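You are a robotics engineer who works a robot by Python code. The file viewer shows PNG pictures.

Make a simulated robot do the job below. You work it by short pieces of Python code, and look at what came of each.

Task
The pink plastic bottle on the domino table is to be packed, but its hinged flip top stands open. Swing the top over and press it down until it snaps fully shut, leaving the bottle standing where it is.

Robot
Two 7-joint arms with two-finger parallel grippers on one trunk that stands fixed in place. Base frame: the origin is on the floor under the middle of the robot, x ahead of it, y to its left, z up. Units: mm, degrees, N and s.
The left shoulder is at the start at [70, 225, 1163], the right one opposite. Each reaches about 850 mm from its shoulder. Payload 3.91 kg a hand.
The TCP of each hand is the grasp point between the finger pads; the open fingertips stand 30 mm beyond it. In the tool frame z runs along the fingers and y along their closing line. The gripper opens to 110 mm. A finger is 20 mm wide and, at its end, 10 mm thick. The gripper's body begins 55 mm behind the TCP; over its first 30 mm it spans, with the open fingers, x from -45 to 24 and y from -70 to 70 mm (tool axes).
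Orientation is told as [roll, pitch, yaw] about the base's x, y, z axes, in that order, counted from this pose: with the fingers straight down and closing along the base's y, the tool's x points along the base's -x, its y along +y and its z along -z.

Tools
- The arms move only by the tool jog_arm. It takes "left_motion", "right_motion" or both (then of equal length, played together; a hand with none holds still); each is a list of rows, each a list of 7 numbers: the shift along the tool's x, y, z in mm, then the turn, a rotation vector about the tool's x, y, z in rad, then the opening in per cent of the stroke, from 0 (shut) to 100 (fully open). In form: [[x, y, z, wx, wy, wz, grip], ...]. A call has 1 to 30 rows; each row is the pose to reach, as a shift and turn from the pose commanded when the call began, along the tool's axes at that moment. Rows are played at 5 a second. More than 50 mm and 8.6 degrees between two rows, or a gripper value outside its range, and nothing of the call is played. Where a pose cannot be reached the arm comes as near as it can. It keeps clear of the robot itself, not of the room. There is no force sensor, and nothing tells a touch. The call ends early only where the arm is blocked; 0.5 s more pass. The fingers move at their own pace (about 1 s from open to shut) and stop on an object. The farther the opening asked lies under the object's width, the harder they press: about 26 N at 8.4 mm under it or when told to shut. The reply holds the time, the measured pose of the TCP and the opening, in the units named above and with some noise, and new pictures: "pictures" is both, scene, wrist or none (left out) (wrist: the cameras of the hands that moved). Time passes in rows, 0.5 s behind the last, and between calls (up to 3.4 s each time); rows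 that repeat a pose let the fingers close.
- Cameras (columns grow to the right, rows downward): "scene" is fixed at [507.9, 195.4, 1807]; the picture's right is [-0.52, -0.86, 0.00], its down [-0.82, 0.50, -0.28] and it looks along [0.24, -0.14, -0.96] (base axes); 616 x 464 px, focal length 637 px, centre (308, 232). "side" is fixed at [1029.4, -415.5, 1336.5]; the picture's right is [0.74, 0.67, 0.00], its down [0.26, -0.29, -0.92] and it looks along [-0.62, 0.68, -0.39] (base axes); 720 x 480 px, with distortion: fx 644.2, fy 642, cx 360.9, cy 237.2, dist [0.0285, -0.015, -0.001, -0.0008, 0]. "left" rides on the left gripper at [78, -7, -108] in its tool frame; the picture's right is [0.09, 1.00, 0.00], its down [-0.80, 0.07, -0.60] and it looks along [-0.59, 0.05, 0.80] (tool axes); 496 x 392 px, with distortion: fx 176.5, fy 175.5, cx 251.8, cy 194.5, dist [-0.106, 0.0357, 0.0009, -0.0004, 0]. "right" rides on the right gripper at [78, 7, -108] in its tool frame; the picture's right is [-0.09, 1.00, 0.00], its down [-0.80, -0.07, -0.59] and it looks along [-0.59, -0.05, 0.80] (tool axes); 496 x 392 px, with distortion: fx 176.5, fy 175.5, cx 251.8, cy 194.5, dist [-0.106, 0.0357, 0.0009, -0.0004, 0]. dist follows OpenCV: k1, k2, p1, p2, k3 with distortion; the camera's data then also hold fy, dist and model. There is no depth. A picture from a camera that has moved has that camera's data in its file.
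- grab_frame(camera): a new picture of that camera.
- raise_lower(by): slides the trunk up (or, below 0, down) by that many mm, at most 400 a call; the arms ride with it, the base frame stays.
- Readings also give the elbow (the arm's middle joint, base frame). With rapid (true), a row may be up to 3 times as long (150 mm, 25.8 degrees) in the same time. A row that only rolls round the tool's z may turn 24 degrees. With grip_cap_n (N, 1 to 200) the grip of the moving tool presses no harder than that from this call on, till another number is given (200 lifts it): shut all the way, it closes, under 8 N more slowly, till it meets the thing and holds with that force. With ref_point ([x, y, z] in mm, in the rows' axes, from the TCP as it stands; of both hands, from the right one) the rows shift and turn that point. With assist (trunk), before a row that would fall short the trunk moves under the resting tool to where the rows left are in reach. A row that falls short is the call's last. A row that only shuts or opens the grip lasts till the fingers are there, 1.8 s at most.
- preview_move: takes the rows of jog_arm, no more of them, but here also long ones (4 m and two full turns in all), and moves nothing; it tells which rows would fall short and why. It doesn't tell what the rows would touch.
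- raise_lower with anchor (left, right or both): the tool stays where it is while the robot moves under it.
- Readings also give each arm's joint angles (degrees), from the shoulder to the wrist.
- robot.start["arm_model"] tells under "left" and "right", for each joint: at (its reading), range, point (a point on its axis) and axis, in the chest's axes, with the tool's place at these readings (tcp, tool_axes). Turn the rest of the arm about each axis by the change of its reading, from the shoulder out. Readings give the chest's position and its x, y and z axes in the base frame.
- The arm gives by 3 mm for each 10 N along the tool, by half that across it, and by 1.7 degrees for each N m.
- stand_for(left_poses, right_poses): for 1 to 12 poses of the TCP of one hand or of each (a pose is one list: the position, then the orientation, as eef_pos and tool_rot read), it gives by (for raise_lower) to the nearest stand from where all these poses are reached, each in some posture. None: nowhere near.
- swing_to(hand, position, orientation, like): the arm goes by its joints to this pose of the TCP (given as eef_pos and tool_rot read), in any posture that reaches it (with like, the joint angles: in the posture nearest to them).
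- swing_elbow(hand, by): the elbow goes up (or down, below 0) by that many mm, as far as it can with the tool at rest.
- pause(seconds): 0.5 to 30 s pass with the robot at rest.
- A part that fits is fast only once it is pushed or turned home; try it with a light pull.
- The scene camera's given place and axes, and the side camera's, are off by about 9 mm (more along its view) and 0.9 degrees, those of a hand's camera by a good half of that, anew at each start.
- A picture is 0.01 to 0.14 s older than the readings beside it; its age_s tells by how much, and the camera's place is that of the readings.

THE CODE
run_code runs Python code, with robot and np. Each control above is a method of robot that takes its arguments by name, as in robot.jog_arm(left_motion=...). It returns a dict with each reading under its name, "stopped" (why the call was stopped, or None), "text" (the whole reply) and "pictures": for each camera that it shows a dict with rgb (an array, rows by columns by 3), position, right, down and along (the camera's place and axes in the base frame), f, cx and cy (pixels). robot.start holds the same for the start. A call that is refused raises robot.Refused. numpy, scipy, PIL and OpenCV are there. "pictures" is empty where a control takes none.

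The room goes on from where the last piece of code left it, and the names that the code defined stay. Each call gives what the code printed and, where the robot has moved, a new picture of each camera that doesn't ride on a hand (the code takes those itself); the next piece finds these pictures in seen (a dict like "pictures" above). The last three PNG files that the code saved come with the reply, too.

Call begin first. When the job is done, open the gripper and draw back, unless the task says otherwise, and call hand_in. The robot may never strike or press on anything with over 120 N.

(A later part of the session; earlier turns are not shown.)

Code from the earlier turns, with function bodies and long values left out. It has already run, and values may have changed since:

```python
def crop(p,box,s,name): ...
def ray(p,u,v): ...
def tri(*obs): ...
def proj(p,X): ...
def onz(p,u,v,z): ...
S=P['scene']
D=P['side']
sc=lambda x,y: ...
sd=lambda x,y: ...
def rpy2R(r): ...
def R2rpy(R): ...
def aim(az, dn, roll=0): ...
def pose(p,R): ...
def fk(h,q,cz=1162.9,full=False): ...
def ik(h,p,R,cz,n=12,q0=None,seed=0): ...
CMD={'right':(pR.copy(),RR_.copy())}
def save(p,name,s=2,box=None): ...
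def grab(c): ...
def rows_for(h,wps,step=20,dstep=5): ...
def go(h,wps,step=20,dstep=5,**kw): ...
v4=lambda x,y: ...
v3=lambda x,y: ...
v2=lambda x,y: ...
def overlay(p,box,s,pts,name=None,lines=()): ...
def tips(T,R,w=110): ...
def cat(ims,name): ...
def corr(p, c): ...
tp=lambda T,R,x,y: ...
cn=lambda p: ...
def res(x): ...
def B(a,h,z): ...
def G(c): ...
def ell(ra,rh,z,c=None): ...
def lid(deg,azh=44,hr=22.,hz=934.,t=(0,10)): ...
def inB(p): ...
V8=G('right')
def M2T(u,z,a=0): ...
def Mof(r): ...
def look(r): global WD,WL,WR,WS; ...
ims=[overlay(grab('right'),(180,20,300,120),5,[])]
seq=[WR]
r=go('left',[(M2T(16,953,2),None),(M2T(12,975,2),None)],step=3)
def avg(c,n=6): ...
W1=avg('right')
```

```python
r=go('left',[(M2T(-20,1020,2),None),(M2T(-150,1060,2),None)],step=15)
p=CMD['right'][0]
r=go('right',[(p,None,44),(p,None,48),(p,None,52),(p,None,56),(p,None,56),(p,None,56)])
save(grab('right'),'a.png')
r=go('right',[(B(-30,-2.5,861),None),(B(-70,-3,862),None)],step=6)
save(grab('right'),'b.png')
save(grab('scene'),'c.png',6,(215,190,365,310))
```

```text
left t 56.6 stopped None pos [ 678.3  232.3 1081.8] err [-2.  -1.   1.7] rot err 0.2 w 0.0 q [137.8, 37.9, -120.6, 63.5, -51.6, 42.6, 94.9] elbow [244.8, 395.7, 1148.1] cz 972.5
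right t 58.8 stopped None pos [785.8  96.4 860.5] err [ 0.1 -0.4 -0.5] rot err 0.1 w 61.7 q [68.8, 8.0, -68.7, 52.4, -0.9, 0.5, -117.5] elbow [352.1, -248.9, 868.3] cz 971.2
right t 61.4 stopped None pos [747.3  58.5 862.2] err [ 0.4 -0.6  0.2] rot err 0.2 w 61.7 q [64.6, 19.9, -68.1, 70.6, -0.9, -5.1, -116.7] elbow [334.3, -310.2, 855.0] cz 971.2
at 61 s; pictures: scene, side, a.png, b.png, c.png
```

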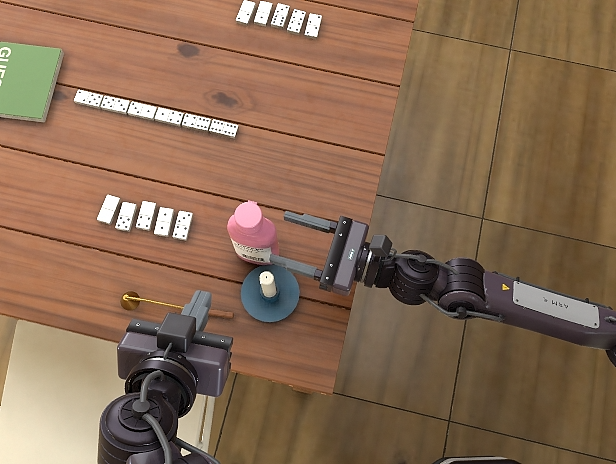

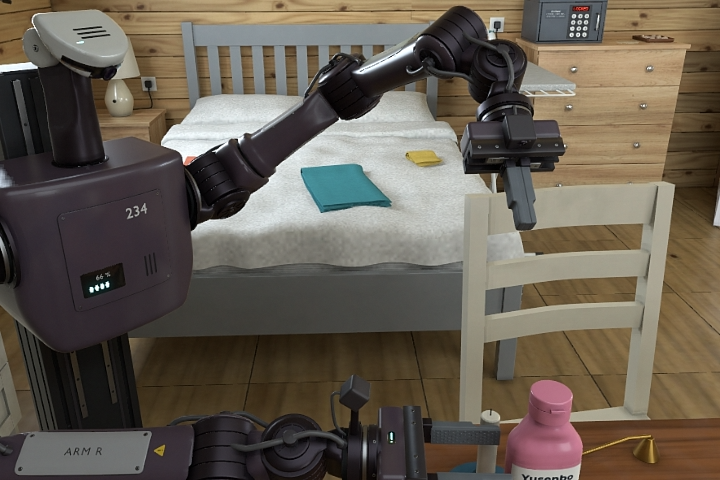

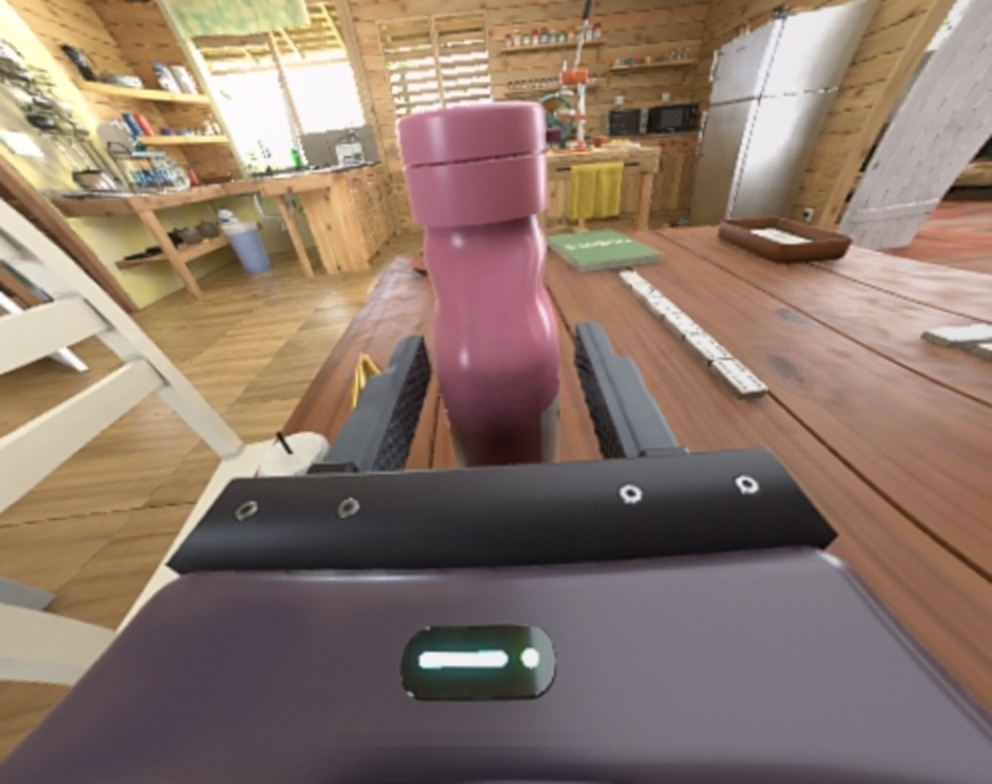

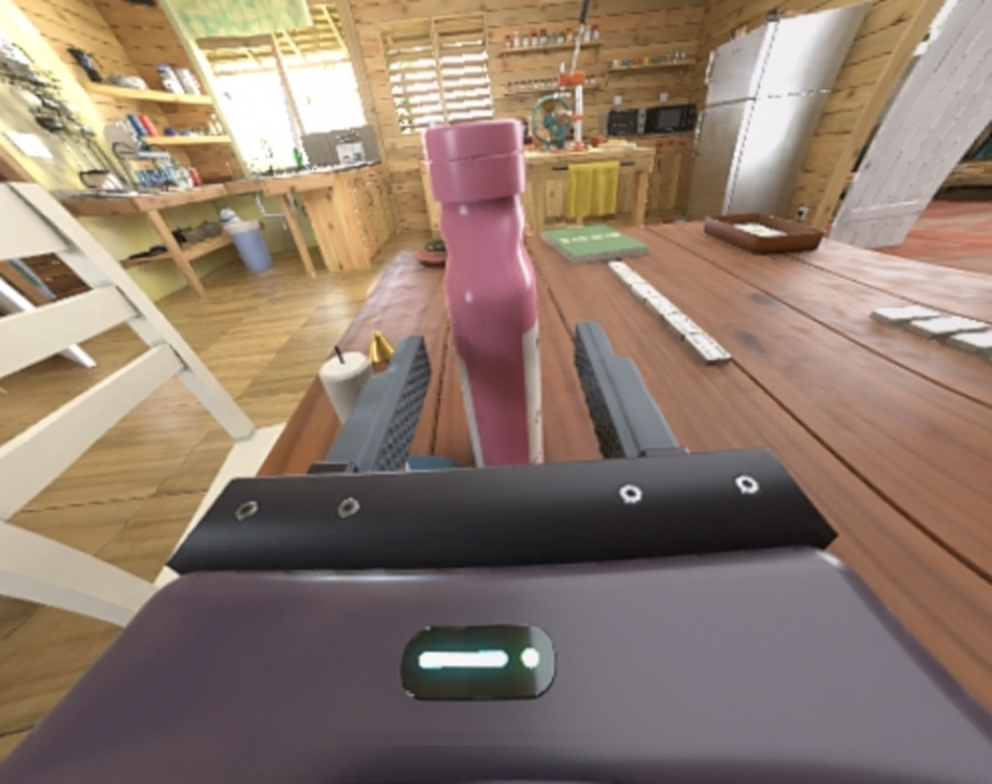

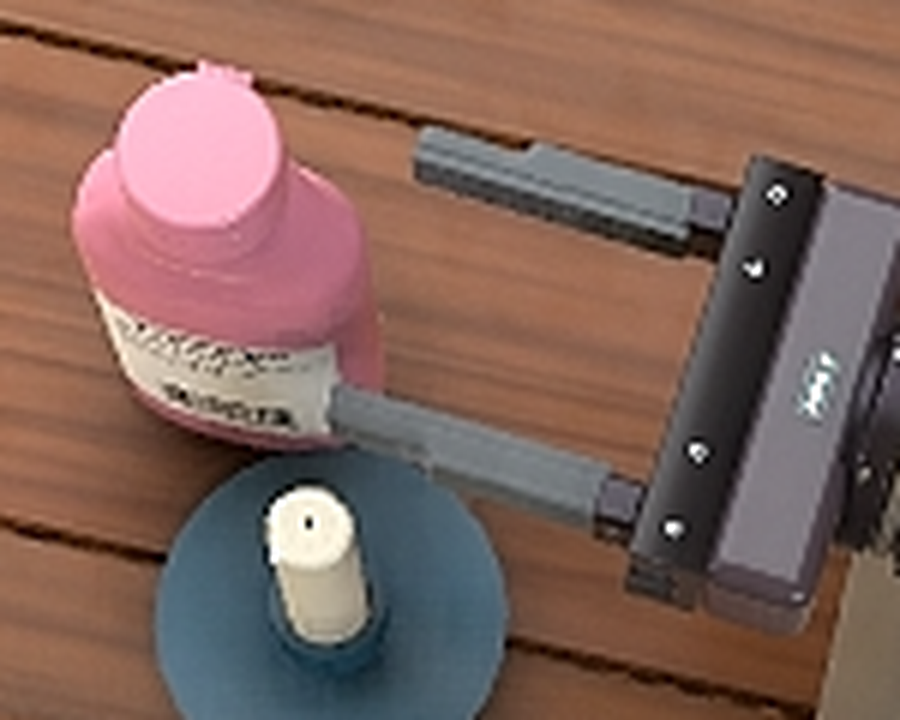

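```python
r=go('right',[(B(-150,-3,865),None),(B(-230,-20,950),None,100)],step=15)
r=go('left',[([570,260,1090],aim(-30,55,0),100)],step=20)
robot.pause(seconds=3)
s2=grab('scene'); d2=grab('side')
cat([overlay(S,(90,180,320,340),4,[]),overlay(s2,(90,180,320,340),4,[])],'a.png')
cat([overlay(D,(460,330,620,480),5,[]),overlay(d2,(460,330,620,480),5,[])],'b.png')
```

```text
right t 65.3 stopped None pos [639.  -56.7 951.9] err [1.7 2.  1.9] rot err 0.4 w 110.0 q [62.5, 50.6, -58.9, 107.8, -11.0, -12.9, -103.7] elbow [254.8, -445.7, 889.4] cz 973.2
left t 67.7 stopped None pos [ 569.5  259.4 1092. ] err [-0.5 -0.6  2. ] rot err 0.5 w 109.5 q [153.7, 43.0, -123.7, 80.3, -73.0, 38.2, 101.7] elbow [181.0, 417.7, 1174.3] cz 972.7
at 71 s; pictures: scene, side, a.png, b.png
```

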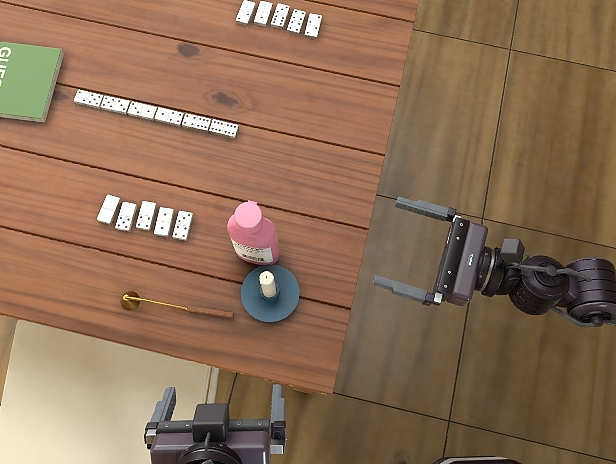

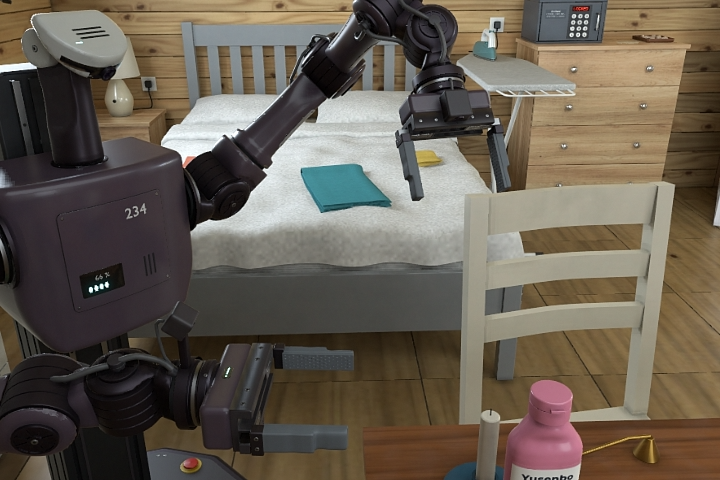

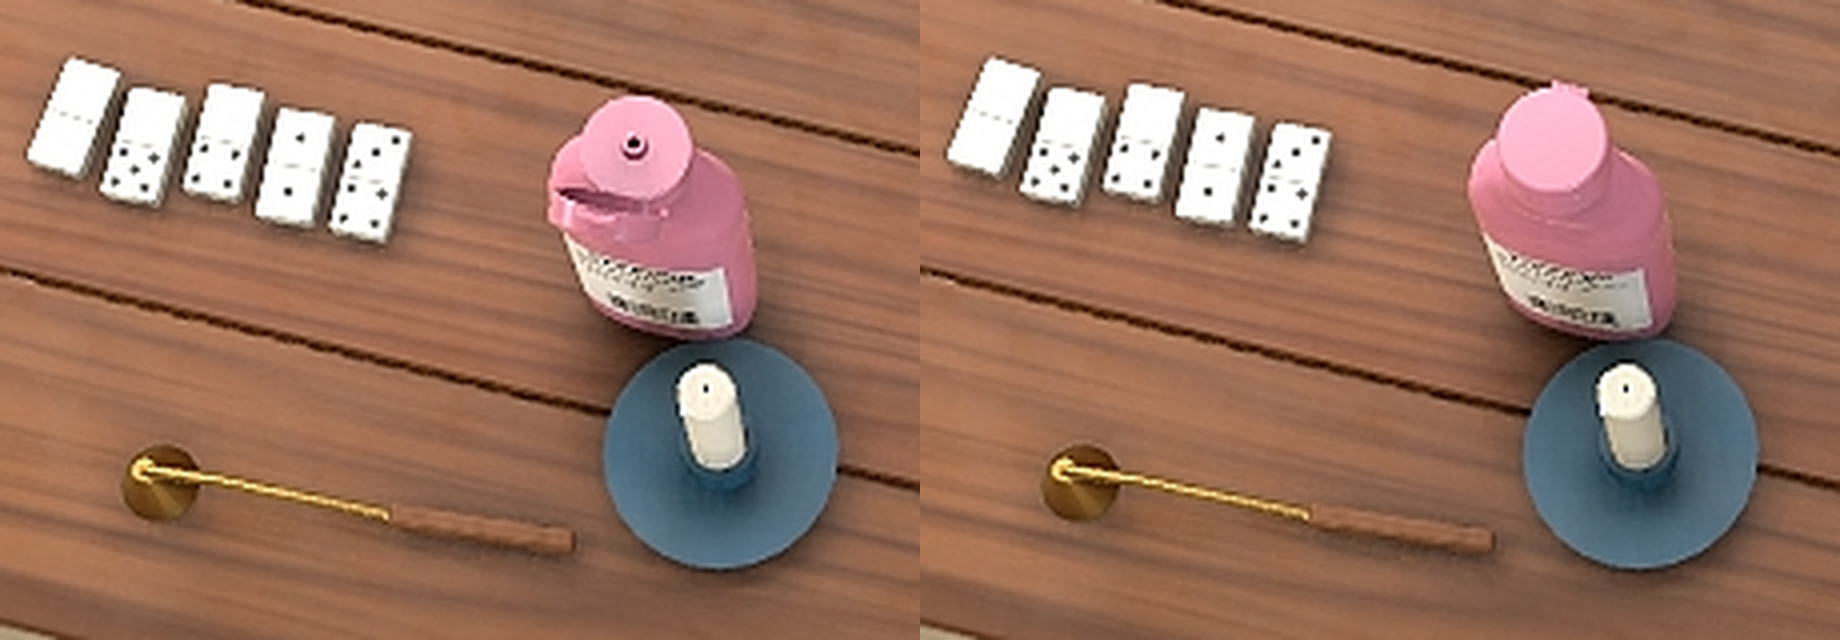

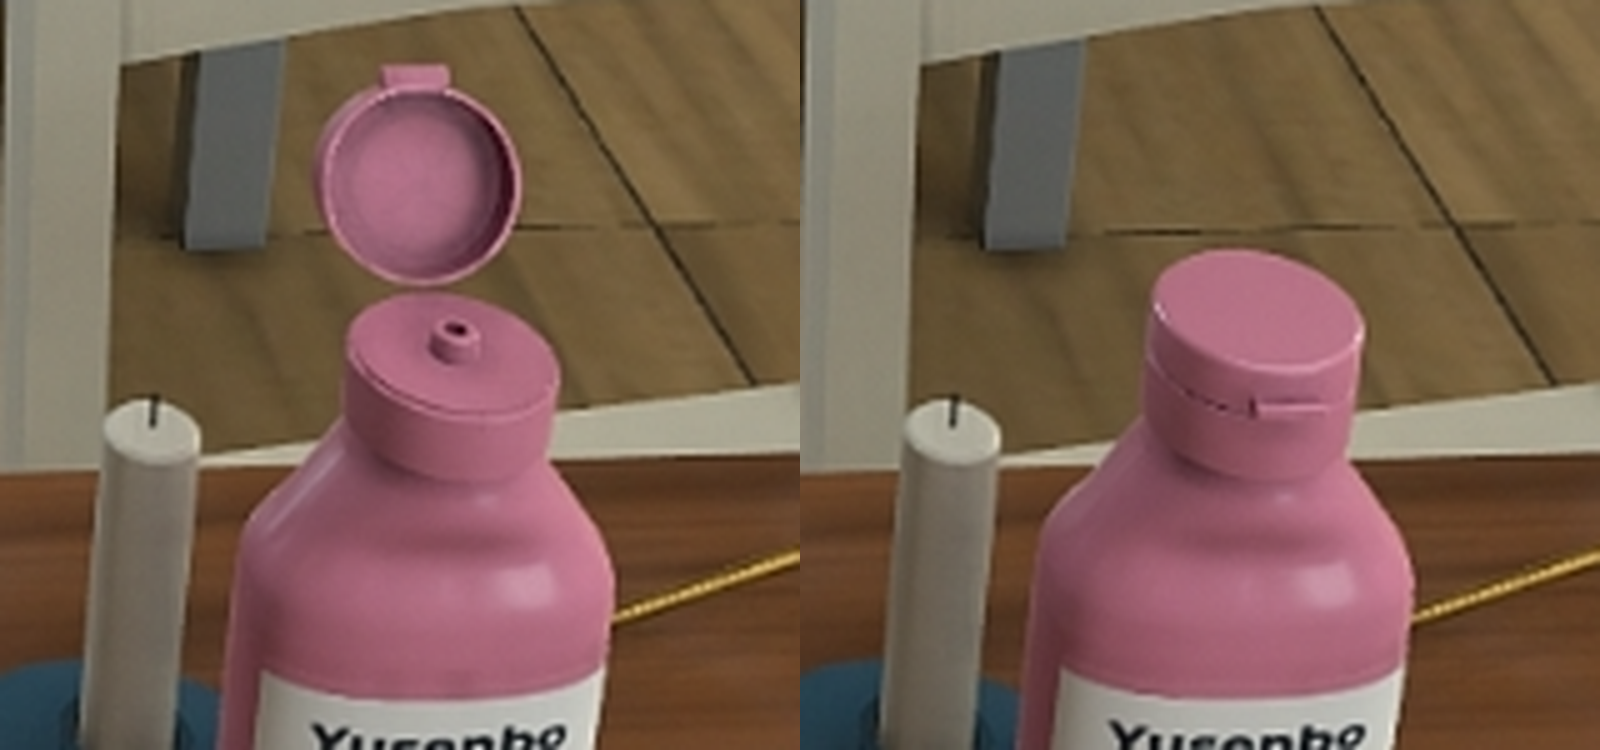

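Request:
hand_in()

```text
Handed in.
```

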